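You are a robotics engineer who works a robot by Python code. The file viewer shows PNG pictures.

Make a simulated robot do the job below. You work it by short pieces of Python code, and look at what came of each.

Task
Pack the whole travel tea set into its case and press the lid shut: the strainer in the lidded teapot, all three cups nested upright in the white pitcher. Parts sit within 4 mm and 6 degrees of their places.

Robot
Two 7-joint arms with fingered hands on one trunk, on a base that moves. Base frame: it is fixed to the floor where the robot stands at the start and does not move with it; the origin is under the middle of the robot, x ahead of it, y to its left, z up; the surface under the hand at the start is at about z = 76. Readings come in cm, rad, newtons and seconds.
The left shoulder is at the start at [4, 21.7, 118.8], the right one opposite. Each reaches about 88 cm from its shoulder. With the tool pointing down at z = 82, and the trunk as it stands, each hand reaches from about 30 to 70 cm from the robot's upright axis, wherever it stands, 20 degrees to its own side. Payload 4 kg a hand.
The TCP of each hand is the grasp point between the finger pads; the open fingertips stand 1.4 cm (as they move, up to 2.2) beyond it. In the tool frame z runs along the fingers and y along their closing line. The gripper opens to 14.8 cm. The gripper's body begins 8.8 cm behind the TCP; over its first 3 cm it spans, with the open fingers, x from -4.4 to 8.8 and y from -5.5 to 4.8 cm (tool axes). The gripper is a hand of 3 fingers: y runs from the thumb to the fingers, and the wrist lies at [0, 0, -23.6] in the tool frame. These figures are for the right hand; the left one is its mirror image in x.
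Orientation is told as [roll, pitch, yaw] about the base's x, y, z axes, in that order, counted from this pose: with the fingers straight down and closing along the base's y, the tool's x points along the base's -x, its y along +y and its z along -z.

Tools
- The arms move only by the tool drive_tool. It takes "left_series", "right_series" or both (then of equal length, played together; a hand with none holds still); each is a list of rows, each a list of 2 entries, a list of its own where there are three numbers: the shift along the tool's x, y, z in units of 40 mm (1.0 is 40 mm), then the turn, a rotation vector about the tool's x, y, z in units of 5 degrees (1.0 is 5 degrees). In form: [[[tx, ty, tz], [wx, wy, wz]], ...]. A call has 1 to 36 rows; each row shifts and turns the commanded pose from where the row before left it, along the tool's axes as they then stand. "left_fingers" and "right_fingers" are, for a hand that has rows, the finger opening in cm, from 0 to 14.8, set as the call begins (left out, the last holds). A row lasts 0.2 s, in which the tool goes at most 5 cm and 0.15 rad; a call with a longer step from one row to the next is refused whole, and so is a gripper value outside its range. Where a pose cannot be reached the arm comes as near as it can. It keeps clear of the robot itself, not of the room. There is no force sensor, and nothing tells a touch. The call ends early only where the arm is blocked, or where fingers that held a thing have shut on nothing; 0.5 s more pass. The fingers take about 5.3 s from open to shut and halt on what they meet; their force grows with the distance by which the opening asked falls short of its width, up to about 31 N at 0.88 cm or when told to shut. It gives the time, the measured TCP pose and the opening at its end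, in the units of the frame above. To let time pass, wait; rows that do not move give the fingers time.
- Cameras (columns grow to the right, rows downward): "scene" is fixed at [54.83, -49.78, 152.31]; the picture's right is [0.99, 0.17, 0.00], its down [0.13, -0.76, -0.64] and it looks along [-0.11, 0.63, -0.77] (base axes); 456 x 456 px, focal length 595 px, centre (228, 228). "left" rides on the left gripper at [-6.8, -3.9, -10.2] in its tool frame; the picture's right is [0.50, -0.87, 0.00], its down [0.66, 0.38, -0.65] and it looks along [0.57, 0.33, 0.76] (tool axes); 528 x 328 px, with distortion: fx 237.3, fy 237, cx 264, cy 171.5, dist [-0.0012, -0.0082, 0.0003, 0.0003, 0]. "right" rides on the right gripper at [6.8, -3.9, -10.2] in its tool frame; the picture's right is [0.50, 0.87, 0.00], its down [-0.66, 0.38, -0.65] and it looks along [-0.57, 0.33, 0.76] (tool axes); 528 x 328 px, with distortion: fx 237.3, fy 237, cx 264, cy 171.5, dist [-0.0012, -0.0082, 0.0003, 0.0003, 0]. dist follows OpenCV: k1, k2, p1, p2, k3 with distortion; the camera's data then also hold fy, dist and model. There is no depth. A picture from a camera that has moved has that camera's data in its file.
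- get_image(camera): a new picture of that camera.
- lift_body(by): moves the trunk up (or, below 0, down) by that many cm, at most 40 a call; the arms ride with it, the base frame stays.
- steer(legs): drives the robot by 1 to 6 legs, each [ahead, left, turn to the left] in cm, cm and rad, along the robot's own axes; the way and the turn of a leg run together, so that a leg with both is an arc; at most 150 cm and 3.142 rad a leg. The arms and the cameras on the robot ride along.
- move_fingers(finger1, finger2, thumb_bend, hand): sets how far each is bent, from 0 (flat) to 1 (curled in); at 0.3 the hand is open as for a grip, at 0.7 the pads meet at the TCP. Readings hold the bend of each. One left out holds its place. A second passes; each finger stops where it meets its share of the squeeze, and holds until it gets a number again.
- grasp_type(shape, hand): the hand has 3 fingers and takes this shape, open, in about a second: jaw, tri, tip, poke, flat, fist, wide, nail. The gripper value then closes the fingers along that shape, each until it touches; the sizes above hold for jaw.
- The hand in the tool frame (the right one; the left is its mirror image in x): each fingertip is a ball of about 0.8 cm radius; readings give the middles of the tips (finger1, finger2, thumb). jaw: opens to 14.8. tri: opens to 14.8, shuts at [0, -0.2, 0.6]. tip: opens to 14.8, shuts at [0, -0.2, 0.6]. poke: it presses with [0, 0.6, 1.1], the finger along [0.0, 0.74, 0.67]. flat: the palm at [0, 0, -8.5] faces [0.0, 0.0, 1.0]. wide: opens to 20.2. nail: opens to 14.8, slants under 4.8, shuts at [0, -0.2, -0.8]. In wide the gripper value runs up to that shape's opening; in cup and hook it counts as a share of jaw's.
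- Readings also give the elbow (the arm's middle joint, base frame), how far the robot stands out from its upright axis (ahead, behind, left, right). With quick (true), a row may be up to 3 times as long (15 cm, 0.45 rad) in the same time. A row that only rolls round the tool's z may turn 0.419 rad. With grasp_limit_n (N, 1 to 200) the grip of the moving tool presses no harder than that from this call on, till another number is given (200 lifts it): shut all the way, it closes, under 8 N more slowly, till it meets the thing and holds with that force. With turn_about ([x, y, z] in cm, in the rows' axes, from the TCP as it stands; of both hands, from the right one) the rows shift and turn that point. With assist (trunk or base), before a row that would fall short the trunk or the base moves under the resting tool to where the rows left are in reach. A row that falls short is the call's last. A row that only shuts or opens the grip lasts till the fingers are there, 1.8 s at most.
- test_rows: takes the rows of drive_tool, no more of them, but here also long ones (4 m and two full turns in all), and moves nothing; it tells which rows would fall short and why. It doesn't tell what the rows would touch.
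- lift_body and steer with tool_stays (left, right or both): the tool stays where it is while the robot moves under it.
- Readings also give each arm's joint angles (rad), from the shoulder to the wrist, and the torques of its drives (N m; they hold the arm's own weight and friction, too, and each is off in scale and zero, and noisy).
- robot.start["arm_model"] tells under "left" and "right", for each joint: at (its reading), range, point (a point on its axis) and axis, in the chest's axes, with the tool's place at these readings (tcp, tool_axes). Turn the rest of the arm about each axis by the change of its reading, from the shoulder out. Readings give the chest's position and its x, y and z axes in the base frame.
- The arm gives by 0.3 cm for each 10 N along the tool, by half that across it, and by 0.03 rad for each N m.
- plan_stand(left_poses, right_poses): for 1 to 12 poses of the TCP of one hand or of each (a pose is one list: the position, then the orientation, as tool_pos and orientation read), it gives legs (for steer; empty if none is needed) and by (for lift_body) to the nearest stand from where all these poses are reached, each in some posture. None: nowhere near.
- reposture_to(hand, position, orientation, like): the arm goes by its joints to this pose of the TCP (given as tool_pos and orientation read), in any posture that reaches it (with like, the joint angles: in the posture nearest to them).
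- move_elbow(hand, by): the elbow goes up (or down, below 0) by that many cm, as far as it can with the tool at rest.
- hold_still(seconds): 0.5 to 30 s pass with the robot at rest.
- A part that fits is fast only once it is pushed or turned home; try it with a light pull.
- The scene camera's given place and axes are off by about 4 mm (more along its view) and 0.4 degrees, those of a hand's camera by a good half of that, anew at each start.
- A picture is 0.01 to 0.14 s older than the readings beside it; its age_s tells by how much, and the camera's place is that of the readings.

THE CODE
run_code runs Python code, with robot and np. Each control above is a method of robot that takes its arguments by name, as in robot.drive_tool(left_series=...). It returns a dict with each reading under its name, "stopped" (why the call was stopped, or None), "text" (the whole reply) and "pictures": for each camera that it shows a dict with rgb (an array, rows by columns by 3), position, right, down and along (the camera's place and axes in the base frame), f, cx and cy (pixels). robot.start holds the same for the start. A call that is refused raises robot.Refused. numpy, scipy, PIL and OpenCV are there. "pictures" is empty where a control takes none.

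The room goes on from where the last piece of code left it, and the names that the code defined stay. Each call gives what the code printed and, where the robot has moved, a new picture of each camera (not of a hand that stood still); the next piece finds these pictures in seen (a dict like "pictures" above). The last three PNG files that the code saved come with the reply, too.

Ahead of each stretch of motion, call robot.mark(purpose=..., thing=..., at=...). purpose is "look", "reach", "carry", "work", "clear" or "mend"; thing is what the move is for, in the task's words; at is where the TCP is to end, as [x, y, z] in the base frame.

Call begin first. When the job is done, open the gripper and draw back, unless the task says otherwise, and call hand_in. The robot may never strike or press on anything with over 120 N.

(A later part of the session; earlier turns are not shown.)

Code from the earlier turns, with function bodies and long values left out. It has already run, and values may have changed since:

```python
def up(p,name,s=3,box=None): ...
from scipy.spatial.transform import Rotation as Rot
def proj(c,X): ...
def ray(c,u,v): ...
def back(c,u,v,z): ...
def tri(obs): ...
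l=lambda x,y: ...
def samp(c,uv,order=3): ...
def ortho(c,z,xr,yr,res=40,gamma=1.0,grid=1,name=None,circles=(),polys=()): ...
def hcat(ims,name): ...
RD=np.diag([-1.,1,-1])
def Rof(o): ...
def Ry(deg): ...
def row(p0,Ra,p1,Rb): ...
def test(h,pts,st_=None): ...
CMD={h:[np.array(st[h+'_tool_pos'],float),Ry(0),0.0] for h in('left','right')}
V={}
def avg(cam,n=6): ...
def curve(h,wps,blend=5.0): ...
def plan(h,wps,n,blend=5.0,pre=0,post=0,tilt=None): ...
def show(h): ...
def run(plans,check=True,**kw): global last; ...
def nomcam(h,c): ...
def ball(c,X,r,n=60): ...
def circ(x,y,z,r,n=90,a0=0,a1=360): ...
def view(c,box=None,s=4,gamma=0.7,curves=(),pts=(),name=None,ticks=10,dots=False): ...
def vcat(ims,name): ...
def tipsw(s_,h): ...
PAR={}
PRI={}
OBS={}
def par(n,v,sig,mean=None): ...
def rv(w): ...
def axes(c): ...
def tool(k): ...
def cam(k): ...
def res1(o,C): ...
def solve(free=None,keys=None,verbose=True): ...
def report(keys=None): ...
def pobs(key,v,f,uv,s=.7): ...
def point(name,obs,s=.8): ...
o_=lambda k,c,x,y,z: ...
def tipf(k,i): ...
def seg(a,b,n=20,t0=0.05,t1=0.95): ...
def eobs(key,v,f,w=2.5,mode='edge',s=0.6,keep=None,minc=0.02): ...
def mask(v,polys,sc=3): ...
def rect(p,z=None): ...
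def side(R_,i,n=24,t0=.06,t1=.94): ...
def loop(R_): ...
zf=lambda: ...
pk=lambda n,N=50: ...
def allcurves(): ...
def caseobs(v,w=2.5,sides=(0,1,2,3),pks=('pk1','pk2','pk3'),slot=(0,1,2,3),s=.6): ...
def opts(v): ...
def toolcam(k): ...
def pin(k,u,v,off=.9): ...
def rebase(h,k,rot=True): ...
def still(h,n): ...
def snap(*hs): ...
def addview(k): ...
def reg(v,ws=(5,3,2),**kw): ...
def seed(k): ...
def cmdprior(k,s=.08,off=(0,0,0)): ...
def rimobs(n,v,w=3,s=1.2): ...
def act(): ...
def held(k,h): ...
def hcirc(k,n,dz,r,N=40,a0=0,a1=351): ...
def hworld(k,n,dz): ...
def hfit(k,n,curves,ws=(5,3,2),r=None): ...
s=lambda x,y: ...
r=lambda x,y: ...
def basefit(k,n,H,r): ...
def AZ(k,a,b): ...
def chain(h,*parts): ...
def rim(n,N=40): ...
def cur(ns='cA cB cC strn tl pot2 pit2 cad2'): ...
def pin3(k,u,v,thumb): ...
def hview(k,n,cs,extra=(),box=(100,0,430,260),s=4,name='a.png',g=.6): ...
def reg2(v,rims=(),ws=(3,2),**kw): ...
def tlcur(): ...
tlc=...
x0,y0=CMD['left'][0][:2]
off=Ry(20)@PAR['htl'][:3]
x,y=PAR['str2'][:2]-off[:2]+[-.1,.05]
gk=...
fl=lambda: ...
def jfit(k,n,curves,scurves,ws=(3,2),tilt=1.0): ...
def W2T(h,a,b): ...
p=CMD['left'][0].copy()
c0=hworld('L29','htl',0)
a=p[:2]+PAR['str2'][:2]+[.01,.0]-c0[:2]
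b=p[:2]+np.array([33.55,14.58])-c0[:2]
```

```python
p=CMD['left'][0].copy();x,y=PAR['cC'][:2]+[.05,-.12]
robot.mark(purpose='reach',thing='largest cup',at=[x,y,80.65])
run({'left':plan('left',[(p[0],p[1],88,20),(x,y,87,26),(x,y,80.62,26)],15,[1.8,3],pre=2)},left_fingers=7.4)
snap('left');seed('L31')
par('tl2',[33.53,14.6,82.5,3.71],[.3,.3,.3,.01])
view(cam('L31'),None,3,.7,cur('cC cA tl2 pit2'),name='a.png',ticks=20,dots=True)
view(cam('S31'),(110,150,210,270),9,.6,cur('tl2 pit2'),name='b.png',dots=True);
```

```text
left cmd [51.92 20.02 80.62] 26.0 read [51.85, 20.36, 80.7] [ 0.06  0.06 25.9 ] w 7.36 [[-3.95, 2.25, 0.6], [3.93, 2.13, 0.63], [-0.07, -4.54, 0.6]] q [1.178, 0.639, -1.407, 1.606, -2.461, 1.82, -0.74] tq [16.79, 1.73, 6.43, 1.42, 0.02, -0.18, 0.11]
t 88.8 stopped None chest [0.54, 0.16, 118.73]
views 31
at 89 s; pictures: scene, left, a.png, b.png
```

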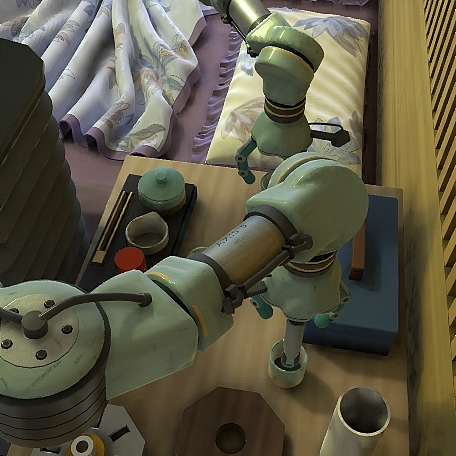

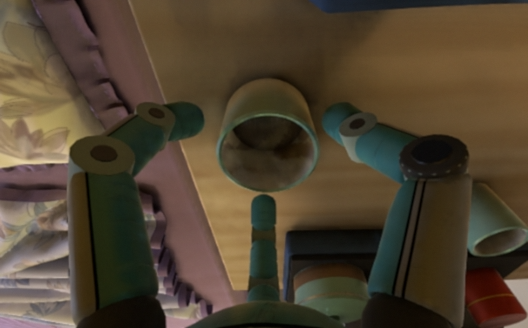

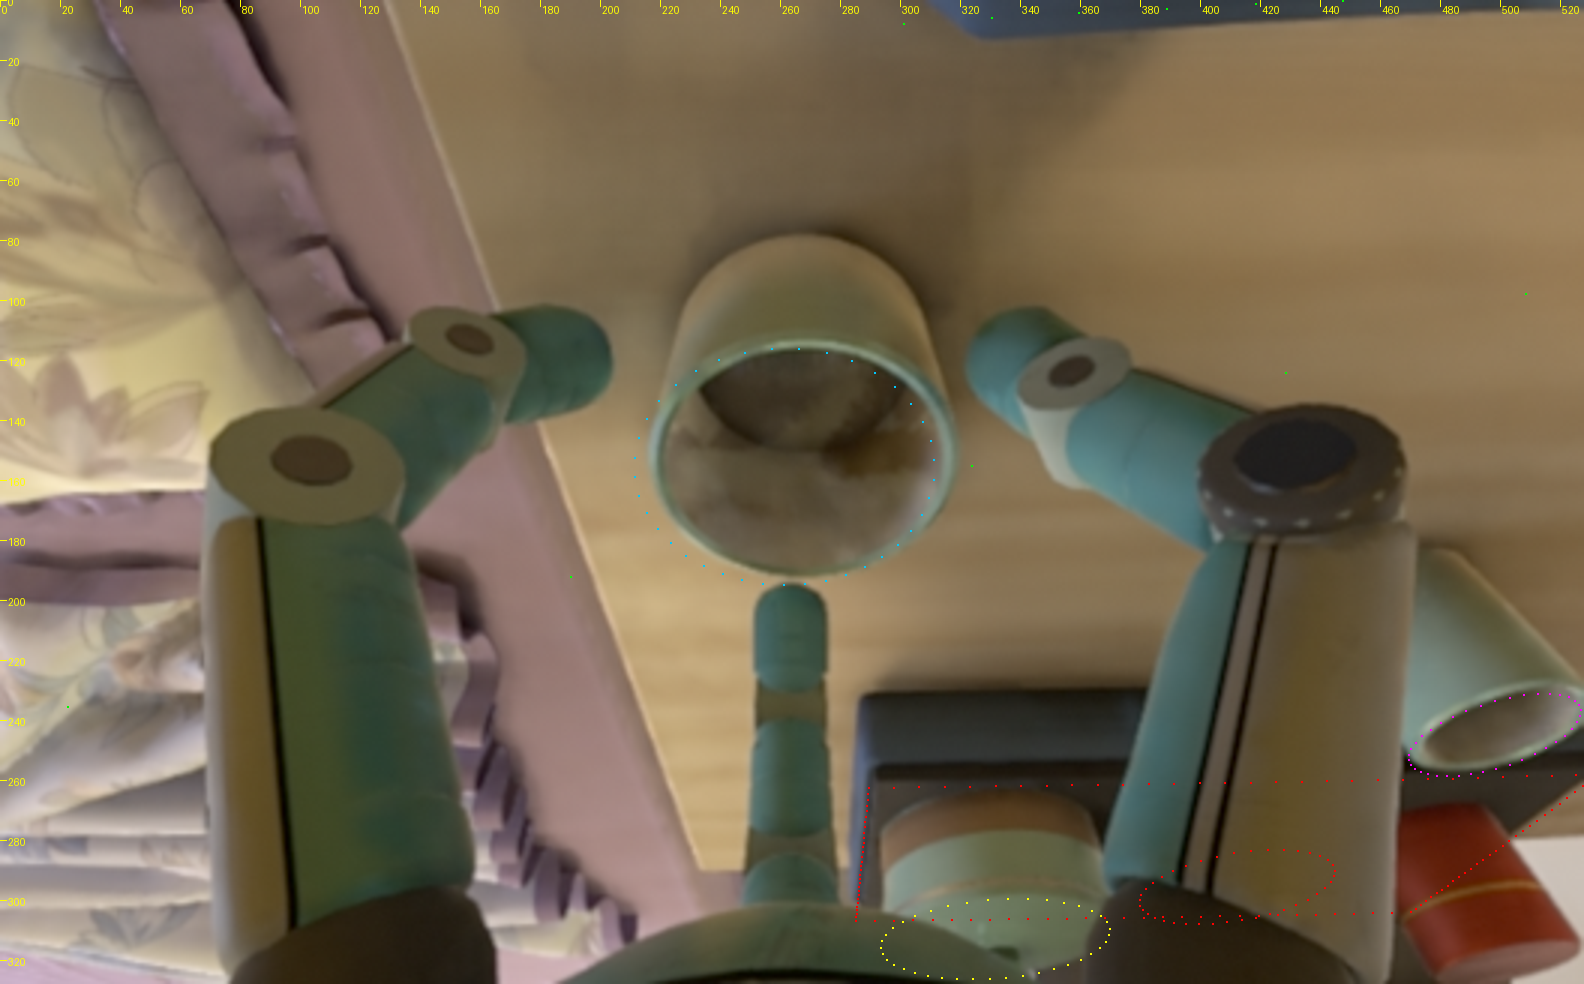

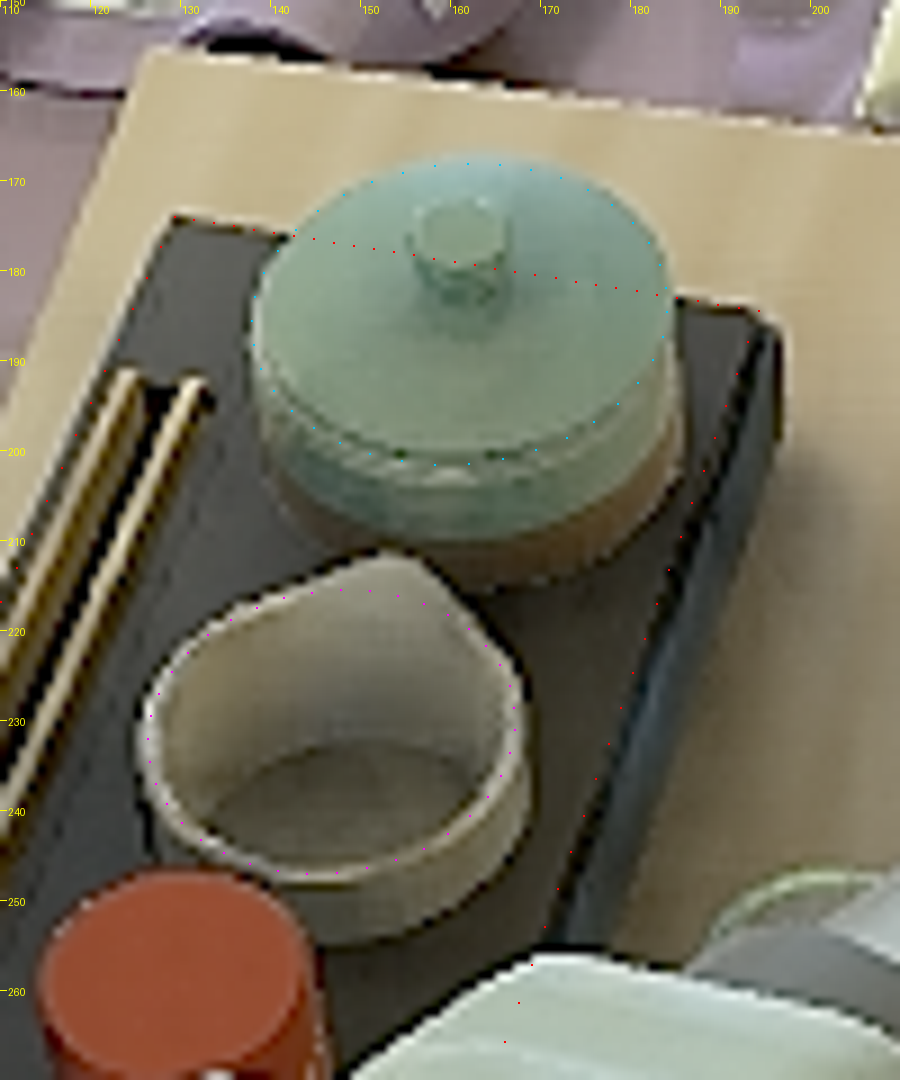

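```python
mask('L31',[[(205,984),(200,430),(300,400),(420,310),(570,300),(615,360),(590,420),(510,430),(410,530),(480,860),(500,984)],[(1080,984),(1100,850),(1195,545),(1050,480),(965,360),(1010,305),(1130,340),(1300,400),(1420,450),(1400,984)],[(740,984),(752,585),(830,585),(845,984)]])
for k in [k for k in OBS if k[-3:] in('L29','L30')]: del OBS[k]
PAR['v_L31'][:3]+=[-.08,.33,.08]
reg2('L31',('cC','cA'),sides=(),slot=(),pks=())
p,R=tool('L31');HC=PAR['cC'][2]-76.12;par('hC',[*(R.T@(PAR['cC'][:3]-p)),0,0],[.5,.5,1,2,2]);print(PAR['hC'])
cCc=[(0,PAR['cC'][3],0,351,'ridge'),basefit('L31','hC',HC,2.9)]
hfit('L31','hC',cCc,(3,2))
rebase('left','L31',False);x,y=PAR['cC'][:2]
assert np.hypot(*(CMD['left'][0][:2]-[x,y]))<.5
run({'left':plan('left',[(x,y+.03,80.68,26)],1,post=4)},left_fingers=0,grasp_limit_n=22)
snap('left');seed('L32');hfit('L32','hC',cCc,(6,4,3,2));hview('L32','hC',cCc);
```

```text
L31 tool [51.96 20.31 80.84] [ 0.06  0.06 25.87]
cC:L31 -0.10/0.30; cA:L31 -0.07/0.23
[ 0.15635985 -0.12079727  0.2684145   0.          0.        ]
hb -0.02/0.46
[4.44416525 2.92405385]
hC0:L31 0.05/0.26; hC1:L31 -0.01/0.06
L31 hC [ 0.16 -0.13  0.25  0.76  0.23]
rebase left [0.04 0.3  0.22] [ 0.03  0.08 -0.13]
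left cmd [51.87 20.17 80.68] 26.0 read [51.82, 20.12, 80.58] [ 0.06  0.06 25.9 ] w 5.22 [[-2.86, 1.7, 0.62], [2.8, 1.58, 0.47], [0.0, -3.41, 0.54]] q [1.175, 0.637, -1.407, 1.606, -2.463, 1.817, -0.737] tq [17.44, 2.1, 5.88, 1.56, 0.09, -0.14, -0.01]
t 90.1 stopped None chest [0.54, 0.16, 118.73]
views 32
hC0:L32 -0.01/0.33; hC1:L32 -0.00/0.10
L32 hC [ 0.13  0.1   0.07 -0.15  0.21]
at 90 s; pictures: scene, left, a.png
```

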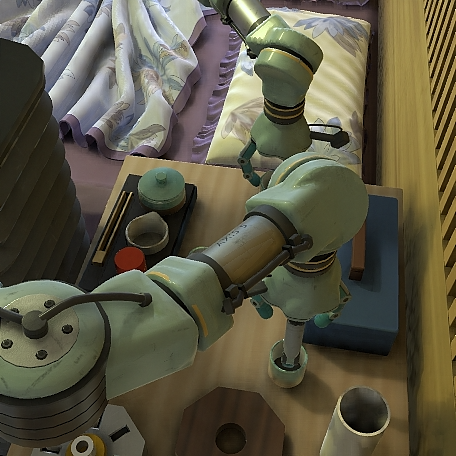

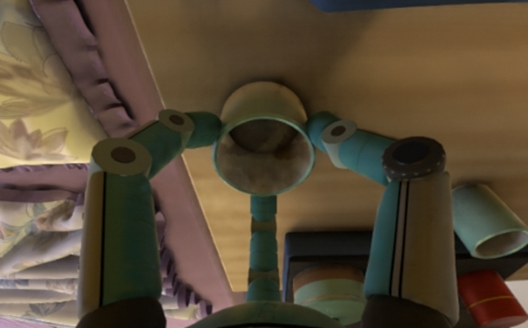

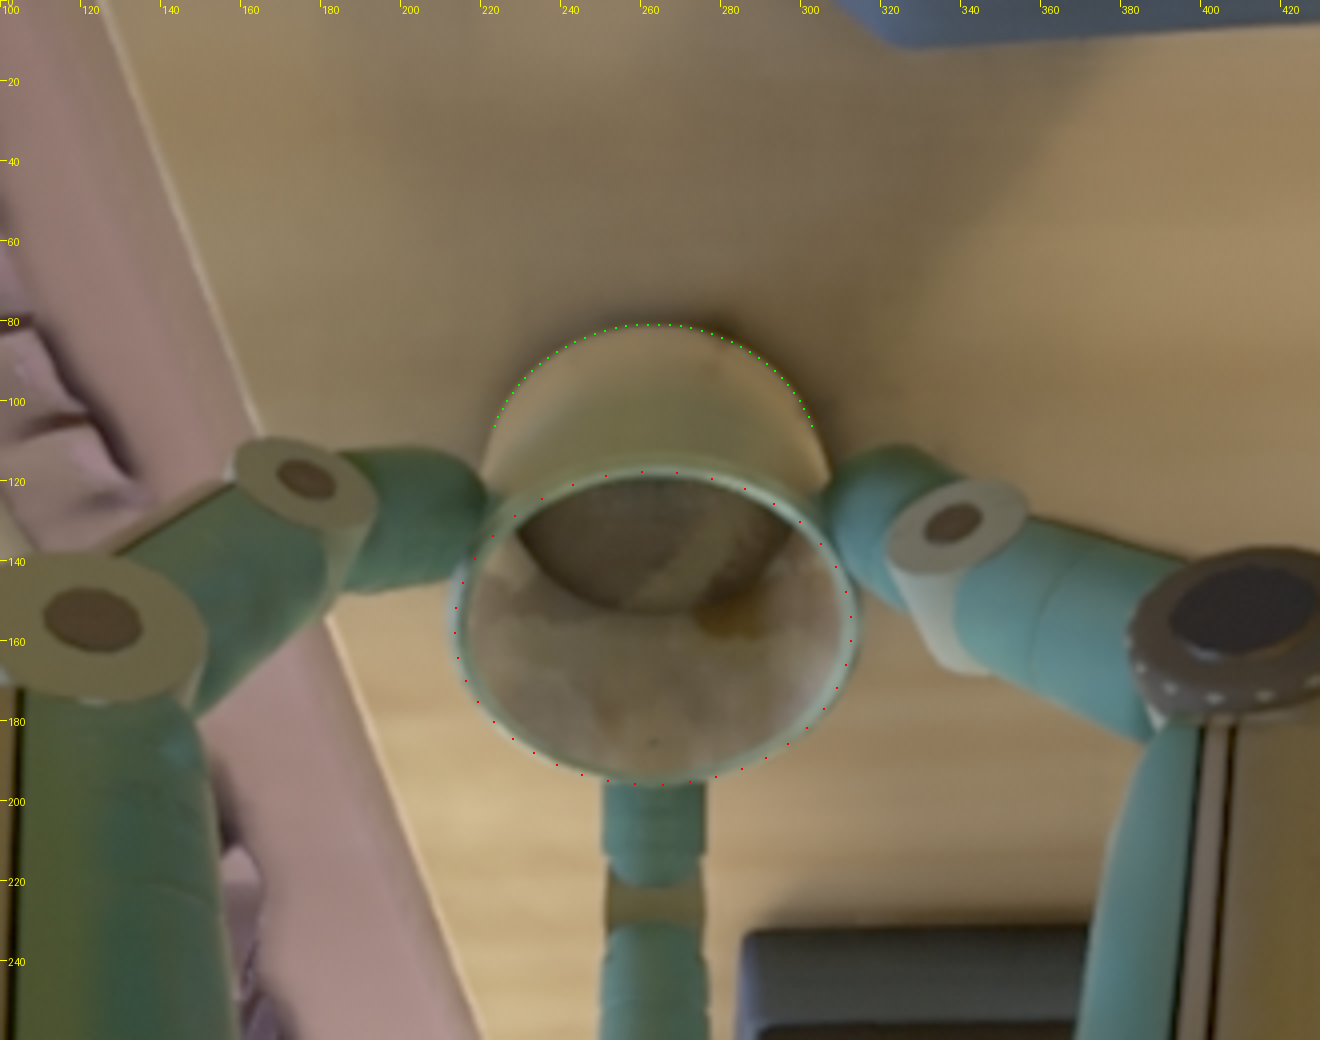

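```python
x0,y0=CMD['left'][0][:2]; off=Ry(26)@PAR['hC'][:3]; x,y=PAR['pit2'][:2]-off[:2]+[0,.25]
robot.mark(purpose='carry',thing='largest cup',at=[x,y-.25,82.7])
run({'left':plan('left',[(x0,y0,88.6,26),(40,8.5,89,26),(x,y,89,26),(x,y,86.55,26)],18,[3.5,5,2])})
snap('left');seed('L33');PAR['v_L33'][:3]+=[0,-.25,-.15];hfit('L33','hC',cCc,(4,3,2))
gc=[[(230,984),(260,520),(280,420),(390,405),(470,330),(660,325),(690,270),(790,238),(890,270),(930,330),(1070,360),(1290,405),(1350,520),(1370,984)]]
mask('L33',gc)
reg2('L33',('pit2',),ws=(4,3,2),sides=(0,3),slot=(),pks=(),s=1.)
print(hworld('L33','hC',0),hworld('L33','hC',HC),PAR['pit2'])
hview('L33','hC',cCc,cur('pit2 tl2 cad2'))
view(cam('S33'),(105,175,190,270),10,.6,[rim('pit2'),hcirc('L33','hC',0,2.75,50),hcirc('L33','hC',HC,2.88,50)],name='b.png',dots=True);
```

```text
left cmd [33.4   6.23 86.55] 26.0 read [33.43, 6.15, 86.48] [ 0.06 -0.06 25.9 ] w 5.3 [[-3.04, 1.73, 0.58], [2.8, 1.58, 0.47], [-0.03, -3.35, 0.53]] q [1.218, 0.414, -1.492, 2.257, -2.606, 2.136, -0.049] tq [13.9, 0.81, 5.85, 1.45, -0.06, -0.14, -0.04]
t 94.1 stopped None chest [0.67, -0.01, 118.62]
views 33
hC0:L33 -0.07/0.22; hC1:L33 0.01/0.21
L33 hC [0.13 0.11 0.07 0.12 0.22]
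L33 tool [33.47  6.09 86.47] [ 0.08 -0.03 25.93]
foam0:L33 0.06/0.15; foam3:L33 0.03/0.08; pit2:L33 -1.22/1.22
[33.30585144  6.1332118  86.39856332] [33.29367802  6.12392761 81.95080887] [33.23901663  6.00568992 80.97888934  3.13105413]
at 94 s; pictures: scene, left, a.png, b.png
```

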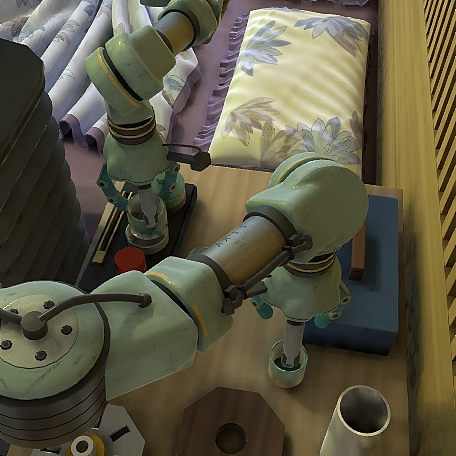

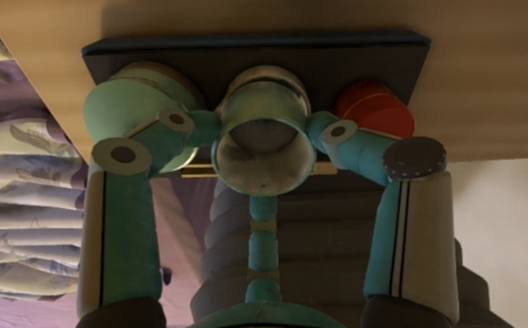

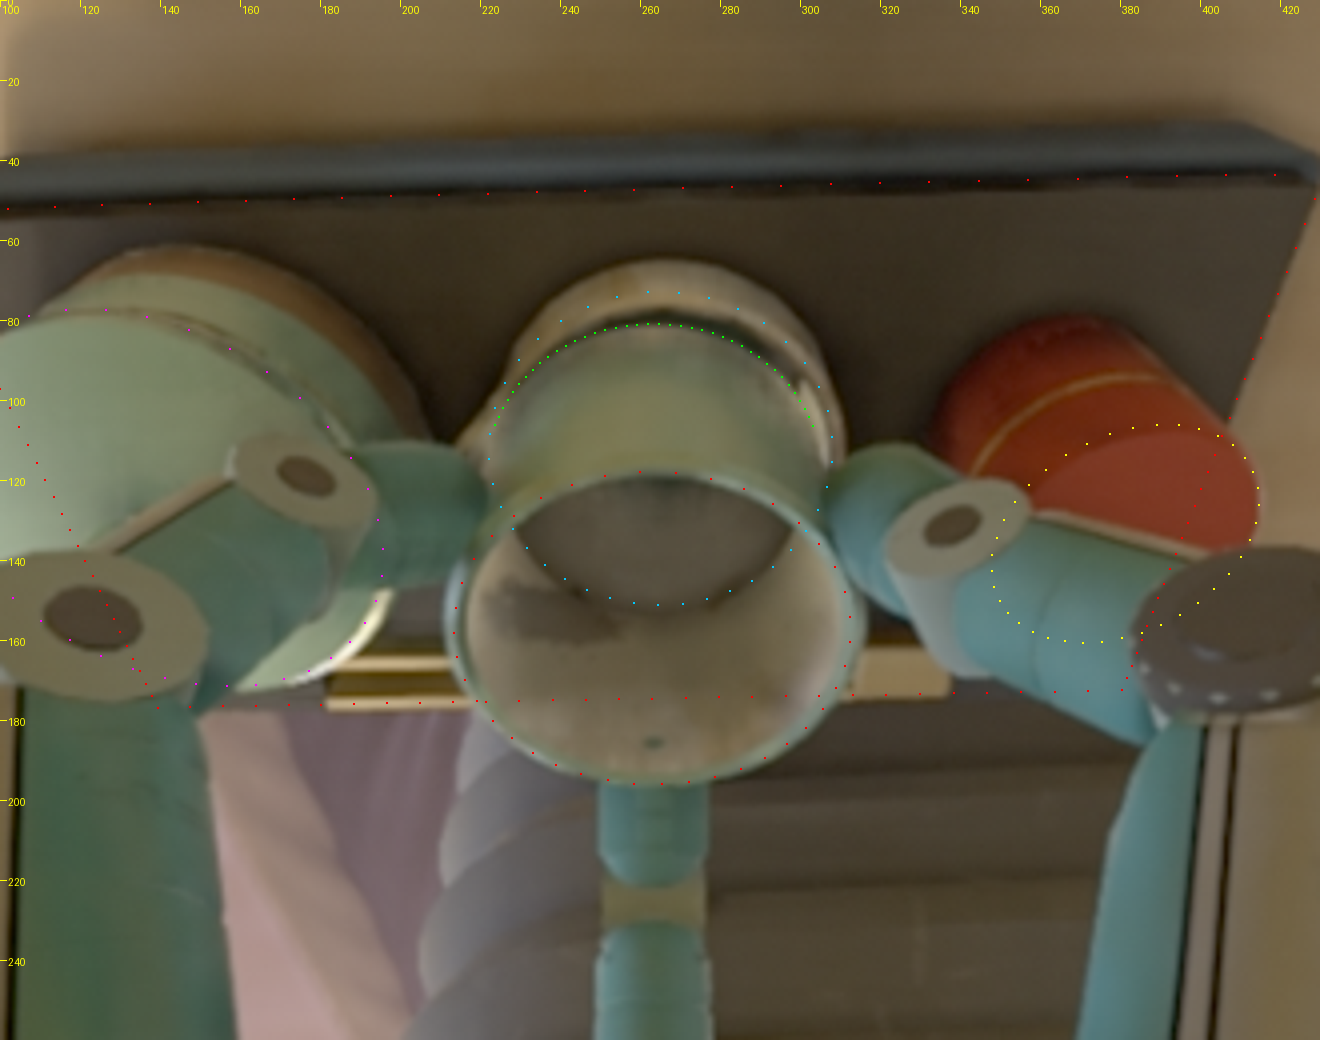

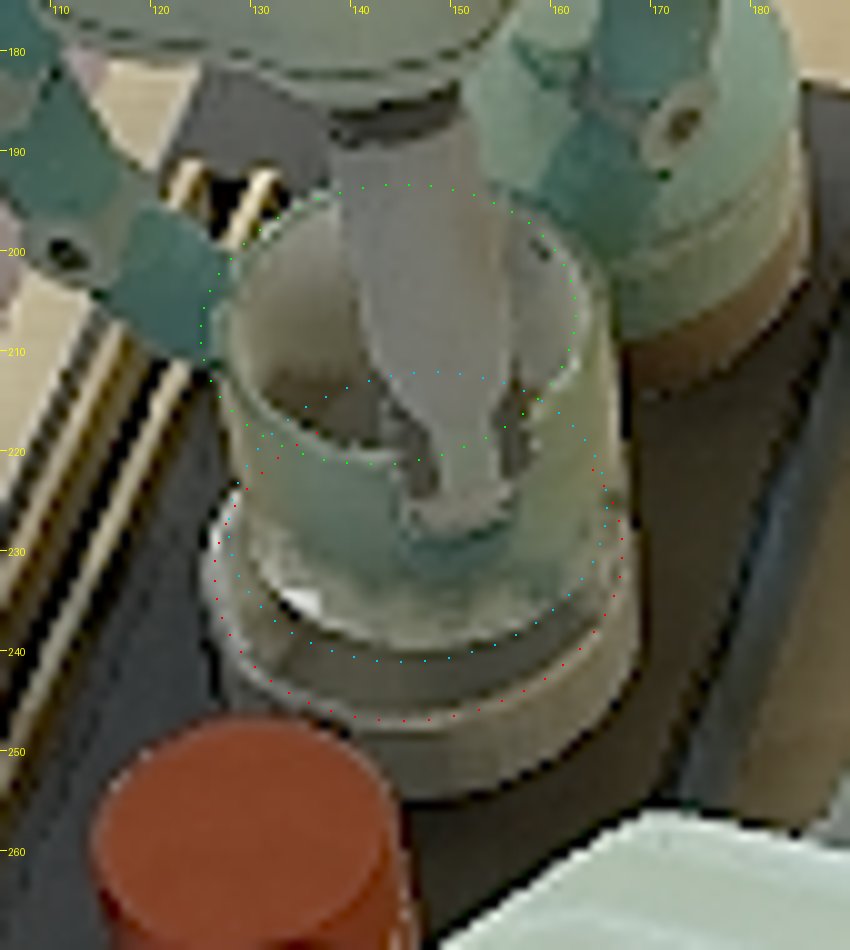

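```python
def drop(k):
    for q in [q for q in OBS if q.endswith(':'+k)]: del OBS[q]
def reg3(k,inner=None,ws=(2.5,2,1.5),sides=(3,),az=(-50,50)):
    drop(k)
    for w in ws:
        eobs('foam0:'+k,k,lambda c:side(rect(PAR['foam']),0,30),w,FS,s=1.)
        caseobs(k,w*1.5,sides=sides,slot=(),pks=())
        eobs('cad2:'+k,k,lambda c:rim('cad2',30),w,s=1.)
        if inner: eobs('in:'+k,k,lambda c:circ(*PAR[inner][:2],PAR[inner][2]+.03,PAR[inner][3]-.13,16,*az),w,s=.8)
        solve(['v_'+k],[q for q in OBS if q.endswith(':'+k)],False)
    print(k,'tool',tool(k)[0].round(2),np.degrees(Rot.from_matrix(tool(k)[1]@RD).as_euler('xyz')).round(2)); report([q for q in OBS if q.endswith(':'+k)])
c=cam('L33');uv=proj(c,side(rect(PAR['foam']),0,30));t=uv[16]-uv[15];n=np.array([t[1],-t[0]]);FS=1 if n@(proj(c,PAR['foam'][[0,1,5]])[0]-uv[15])>0 else -1;print(FS)
PAR['v_L33'][0]+=.2
reg3('L33','pit2',sides=(1,3))
print(hworld('L33','hC',0),hworld('L33','hC',HC))
jfit('L33','hC',cCc,[(0,2.75,*W2T('left',140,280),'ridge'),(0,2.75,*W2T('left',340,400),'ridge'),(HC-.05,2.85,*W2T('left',220,350),'edge')],ws=(2,1.5))
print(hworld('L33','hC',0),hworld('L33','hC',HC),PAR['pit2'])
hview('L33','hC',cCc,cur('pit2 tl2 cad2'))
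view(cam('S33'),(105,175,190,270),10,.6,[rim('pit2'),hcirc('L33','hC',0,2.75,50),hcirc('L33','hC',HC,2.85,50)],name='b.png',dots=True);
```

```text
1
L33 tool [33.65  6.17 86.55] [ 0.04 -0.06 25.93]
foam0:L33 -0.05/0.16; foam1:L33 -0.03/0.23; foam3:L33 -0.19/0.24; cad2:L33 0.06/0.23; in:L33 0.06/0.35
[33.48771444  6.21282786 86.47981554] [33.47898433  6.20119284 82.03205853]
cad2:L33 -0.01/0.20; foam0:L33 -0.06/0.16; foam1:L33 0.11/0.35; foam3:L33 -0.17/0.23; hC0:L33 -0.04/0.16; hC0:S33 -0.12/0.21; hC1:L33 0.01/0.44; hC1:S33 -0.59/0.59; hC2:S33 -0.05/0.07; in:L33 0.06/0.44
L33 hC [ 0.11  0.1   0.04 -0.19 -0.41] tool [33.65  6.19 86.57]
[33.51212235  6.23406933 86.52654058] [33.53817135  6.26146295 82.07892043] [33.23901663  6.00568992 80.97888934  3.13105413]
at 94 s; pictures: a.png, b.png
```

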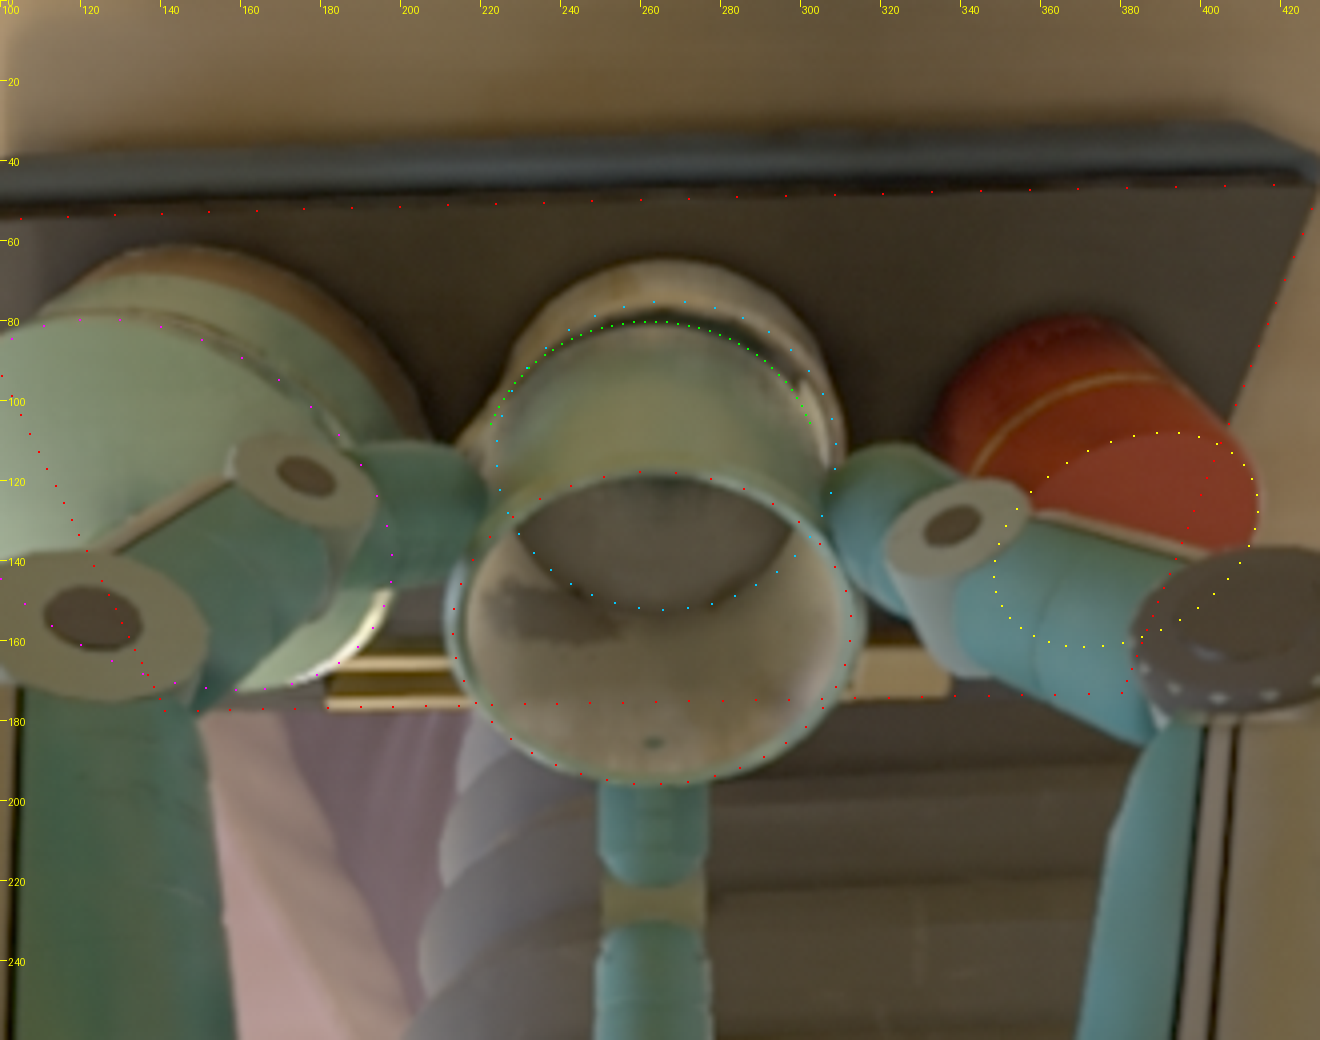

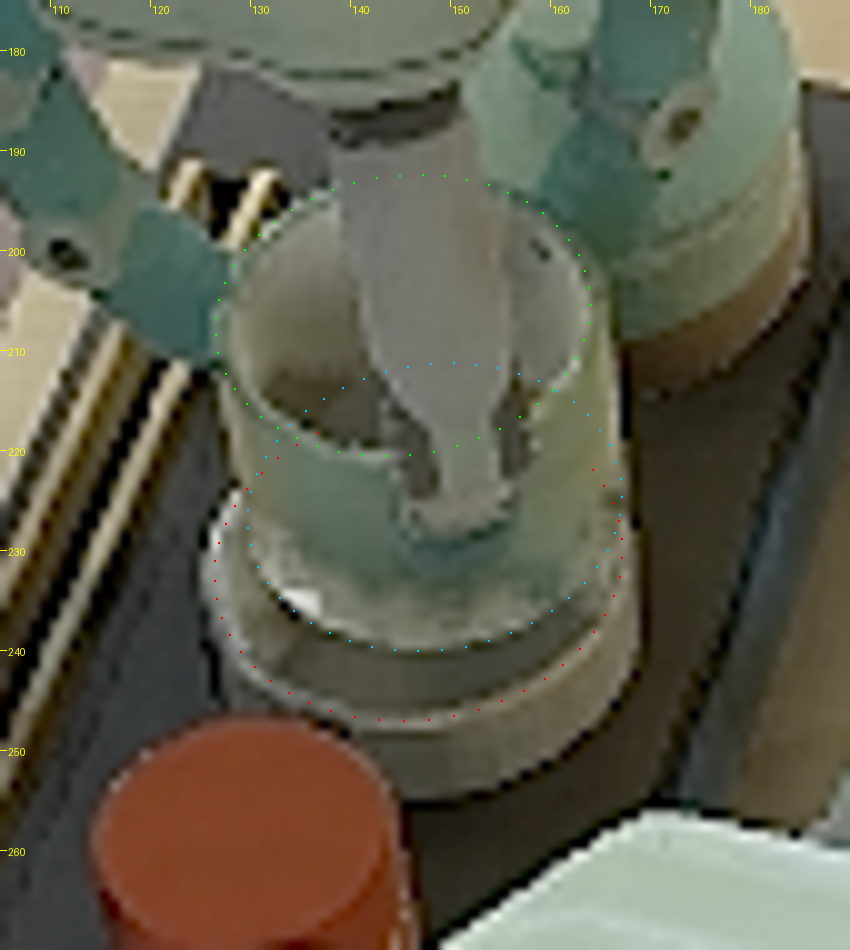

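```python
rebase('left','L33',False)
p=CMD['left'][0].copy();x,y=p[0]-.28,p[1]-.23
robot.mark(purpose='carry',thing='largest cup',at=[x,y,82.7])
run({'left':plan('left',[(x,y,p[2]-.72,26)],3)})
snap('left');seed('L34');mask('L34',gc)
reg3('L34',None,sides=(1,3))
sC=lambda h,r,H:[(0,r,*W2T(h,140,280),'ridge'),(0,r,*W2T(h,340,400),'ridge')]
b=hworld('L34','hC',HC/2);e=PAR['pit2'][:2]-b[:2];print(b,e)
assert np.hypot(*e)<.14
x,y=np.array([x,y])+.7*e
z=CMD['left'][0][2]-(tool('L34')[0][2]-82.72)
run({'left':plan('left',[(x,y,CMD['left'][0][2]-.2,26),(x,y,z,26)],7,.1)})
snap('left');seed('L35');mask('L35',gc);reg3('L35',None,sides=(1,3));hfit('L35','hC',cCc[:1],(3,2));print(hworld('L35','hC',0))
hview('L35','hC',cCc[:1],cur('pit2 tl2 cad2'))
view(cam('S35'),(105,175,190,270),10,.6,[rim('pit2'),hcirc('L35','hC',0,2.75,50)],name='b.png',dots=True);
```

```text
rebase left [ 0.25 -0.04  0.02] [ 0.01 -0.05 -0.06]
left cmd [33.37  5.96 85.85] 26.0 read [33.11, 5.95, 85.79] [ 0.06 -0.06 25.9 ] w 5.28 [[-3.04, 1.73, 0.58], [2.8, 1.58, 0.47], [-0.03, -3.35, 0.53]] q [1.218, 0.407, -1.522, 2.255, -2.606, 2.107, -0.019] tq [15.24, 0.38, 5.1, 2.07, 0.23, -0.18, 0.12]
t 95.2 stopped None chest [0.67, -0.02, 118.59]
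views 34
L34 tool [33.32  5.9  85.84] [ 0.01  0.01 25.94]
foam0:L34 -0.09/0.19; foam1:L34 -0.03/0.09; foam3:L34 -0.18/0.19; cad2:L34 0.11/0.15
[33.18819217  5.95654077 83.57562836] [0.05082446 0.04914914]
left cmd [33.41  5.99 82.73] 26.0 read [33.09, 5.82, 82.81] [ 0.06  0.06 25.9 ] w 5.32 [[-3.02, 1.67, 0.57], [2.8, 1.58, 0.47], [-0.03, -3.35, 0.53]] q [1.194, 0.414, -1.606, 2.215, -2.621, 1.998, 0.017] tq [14.3, 0.11, 5.74, 2.05, -0.22, -0.06, 0.07]
t 97.2 stopped None chest [0.65, 0.03, 118.79]
views 35
L35 tool [33.36  5.94 82.81] [ 0.05  0.06 25.95]
foam0:L35 -0.06/0.11; foam1:L35 0.12/0.27; foam3:L35 -0.04/0.05; cad2:L35 0.32/0.74
hC0:L35 0.01/0.19
L35 hC [ 0.06  0.06 -0.01 -0.   -1.16]
[33.27498599  5.9709852  82.82030489]
at 97 s; pictures: scene, left, a.png, b.png
```

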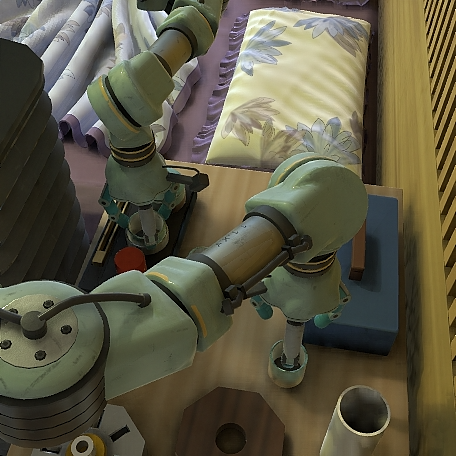

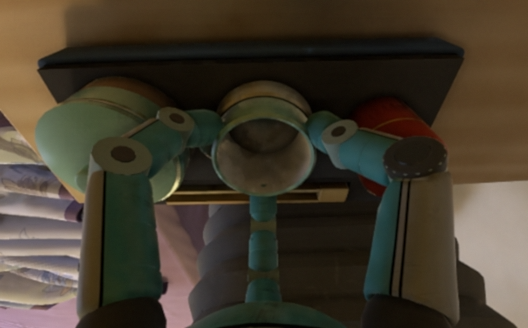

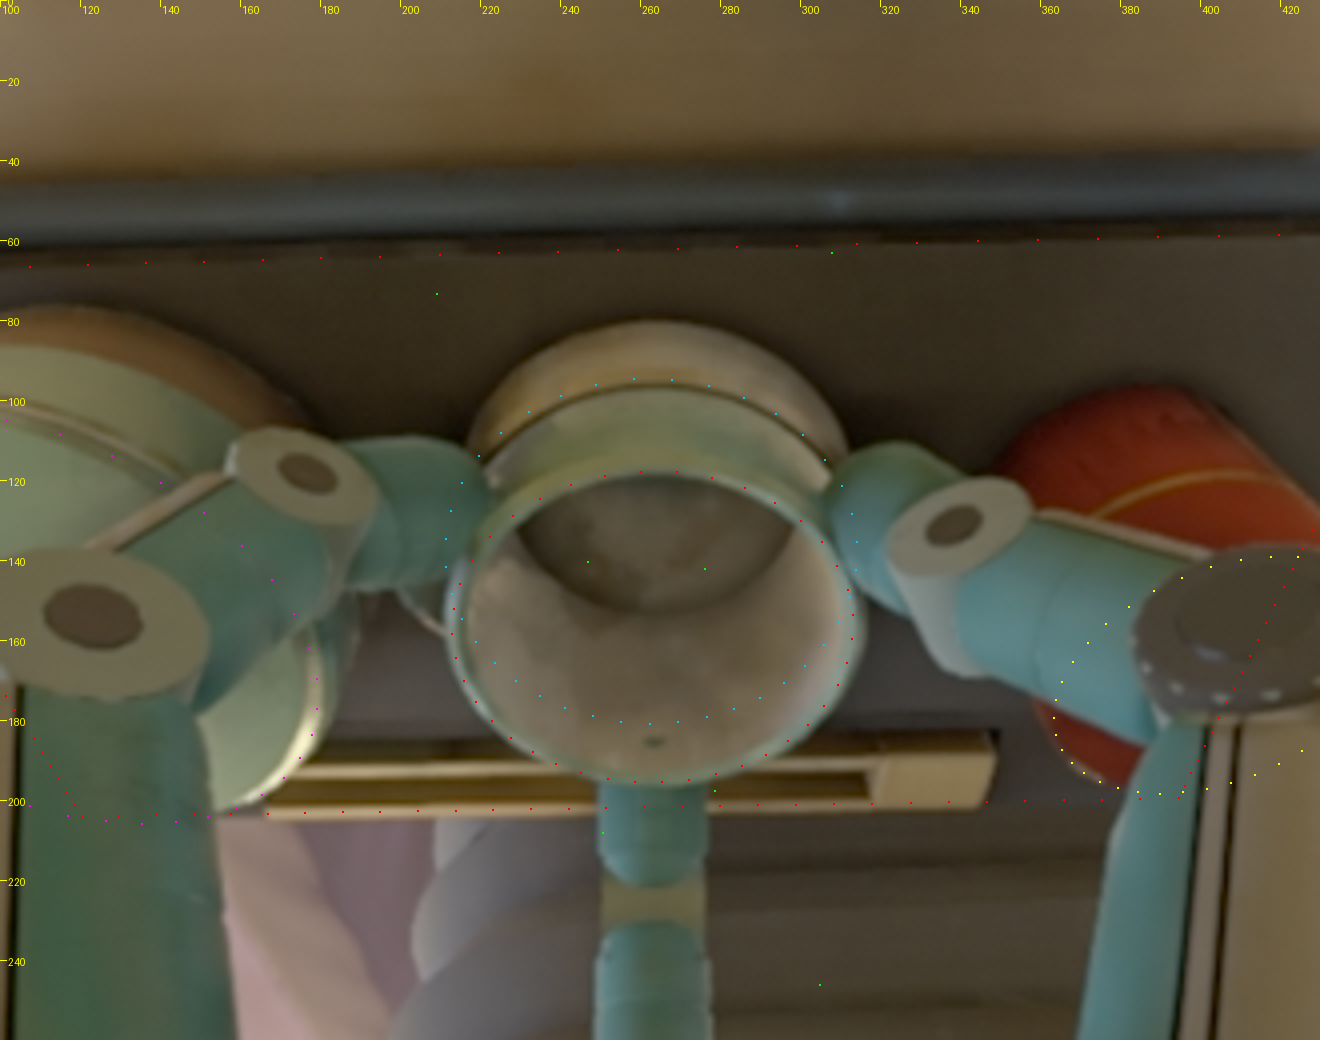

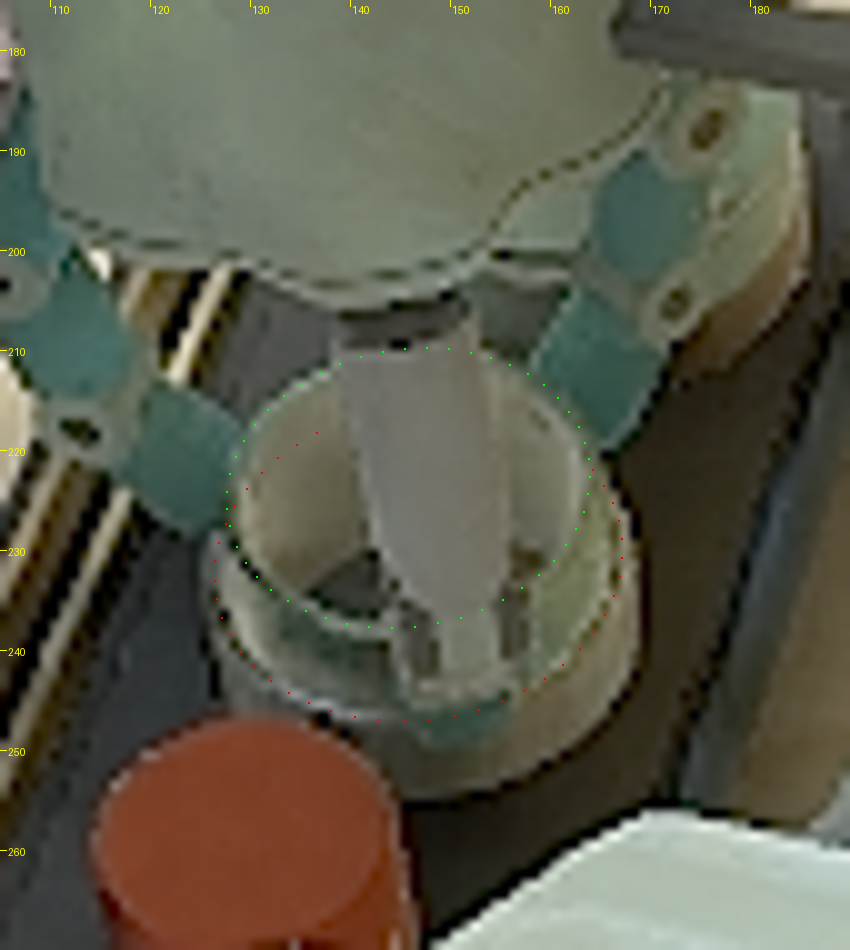

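```python
p=CMD['left'][0].copy()
run({'left':plan('left',[(p[0],p[1],p[2]-.3,26)],1)})
robot.mark(purpose='clear',thing='largest cup',at=list(map(float,CMD['left'][0])))
run({'left':still('left',1)},check=False,left_fingers=6.3)
snap('left');seed('L36');V['L36']['mask']=V['L35']['mask']|V['L31']['mask'];reg3('L36',None,sides=(1,3))
PAR['hC'][:]=[.1,.1,1.0,0,0];jfit('L36','hC',cCc[:1],sC('left',2.75,HC),ws=(4,3,2));c2=hworld('L36','hC',0);print(c2)
par('cC2',[*c2,2.753],[.2,.2,.2,.01])
assert c2[2]<81.75
rebase('right','R21',False)
xb,yb=PAR['cB'][:2];zb=PAR['cB'][2]+.12
robot.mark(purpose='reach',thing='middle cup',at=[xb,yb,zb])
run({'left':plan('left',[(p[0],p[1],90,26),(50,10,95,55),(64,7,95,89)],22,[3,7]),'right':plan('right',[(xb,yb,85,0),(xb,yb,zb,0)],8,2,pre=14)})
snap('left','right');seed('L37');seed('R37')
view(cam('R37'),None,3,.7,cur('cB'),name='a.png',ticks=20,dots=True)
view(cam('L37'),None,3,.7,cur('cB cA'),name='b.png',ticks=20,dots=True)
view(cam('S37'),(110,150,210,270),9,.6,cur('tl2 pit2 cC2'),name='c.png',dots=True);
```

```text
left cmd [33.41  5.99 82.43] 26.0 read [33.14, 5.78, 82.43] [ 0.06  0.06 25.9 ] w 5.32 [[-3.02, 1.67, 0.57], [2.8, 1.58, 0.47], [-0.03, -3.35, 0.53]] q [1.189, 0.414, -1.609, 2.211, -2.625, 1.993, 0.016] tq [13.87, 0.0, 5.08, 1.71, -0.07, -0.33, -0.01]
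t 97.9 stopped None chest [0.64, 0.04, 118.79]
left cmd [33.41  5.99 82.43] 26.0 read [33.07, 5.9, 82.33] [ 0.06 -0.06 25.9 ] w 6.28 [[-3.39, 1.88, 0.56], [3.32, 1.9, 0.59], [-0.05, -3.93, 0.62]] q [1.187, 0.412, -1.611, 2.211, -2.628, 1.991, 0.017] tq [15.0, 0.2, 5.46, 2.34, 0.07, -0.08, 0.06]
t 99.1 stopped None chest [0.66, 0.03, 118.79]
views 36
L36 tool [33.34  5.88 82.4 ] [ 0.08  0.05 25.97]
foam0:L36 -0.06/0.20; foam1:L36 -0.02/0.72; foam3:L36 -0.05/0.05
foam0:L36 -0.13/0.21; foam1:L36 0.34/0.42; foam3:L36 -0.06/0.06; hC0:L36 -0.05/0.22; hC0:S36 -0.03/0.68; hC1:S36 -0.23/0.38
L36 hC [ 0.16  0.11  0.93 -0.11 -0.62] tool [33.34  5.9  82.42]
[33.14951192  5.93280301 81.49071157]
rebase right [-0.11 -0.09 -0.04] [ 0.06  0.49 -0.17]
left cmd [64.  7. 95.] 89.0 read [63.69, 6.73, 94.85] [ 0.29 -0.06 88.87] w 6.31 [[-3.39, 1.88, 0.56], [3.42, 1.96, 0.6], [0.02, -3.93, 0.66]] q [1.51, 0.124, -1.401, 0.869, -2.402, 2.032, 0.037] tq [21.82, -0.35, 4.59, 0.9, 0.05, -0.08, 0.11]
right cmd [ 56.93 -11.24  80.93] 0.0 read [56.93, -11.22, 80.99] [ 0.23  0.17 -0.17] w 6.26 [[3.45, 1.96, 0.61], [-3.38, 1.92, 0.52], [0.06, -3.99, 0.61]] q [1.34, 0.361, -1.62, 1.292, -2.243, 1.658, 2.025] tq [21.66, -0.05, 7.31, 1.18, -0.1, 0.13, -0.03]
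t 104.4 stopped None chest [0.72, -0.01, 118.58]
views 37
at 104 s; pictures: scene, right, left, a.png, b.png, c.png
```

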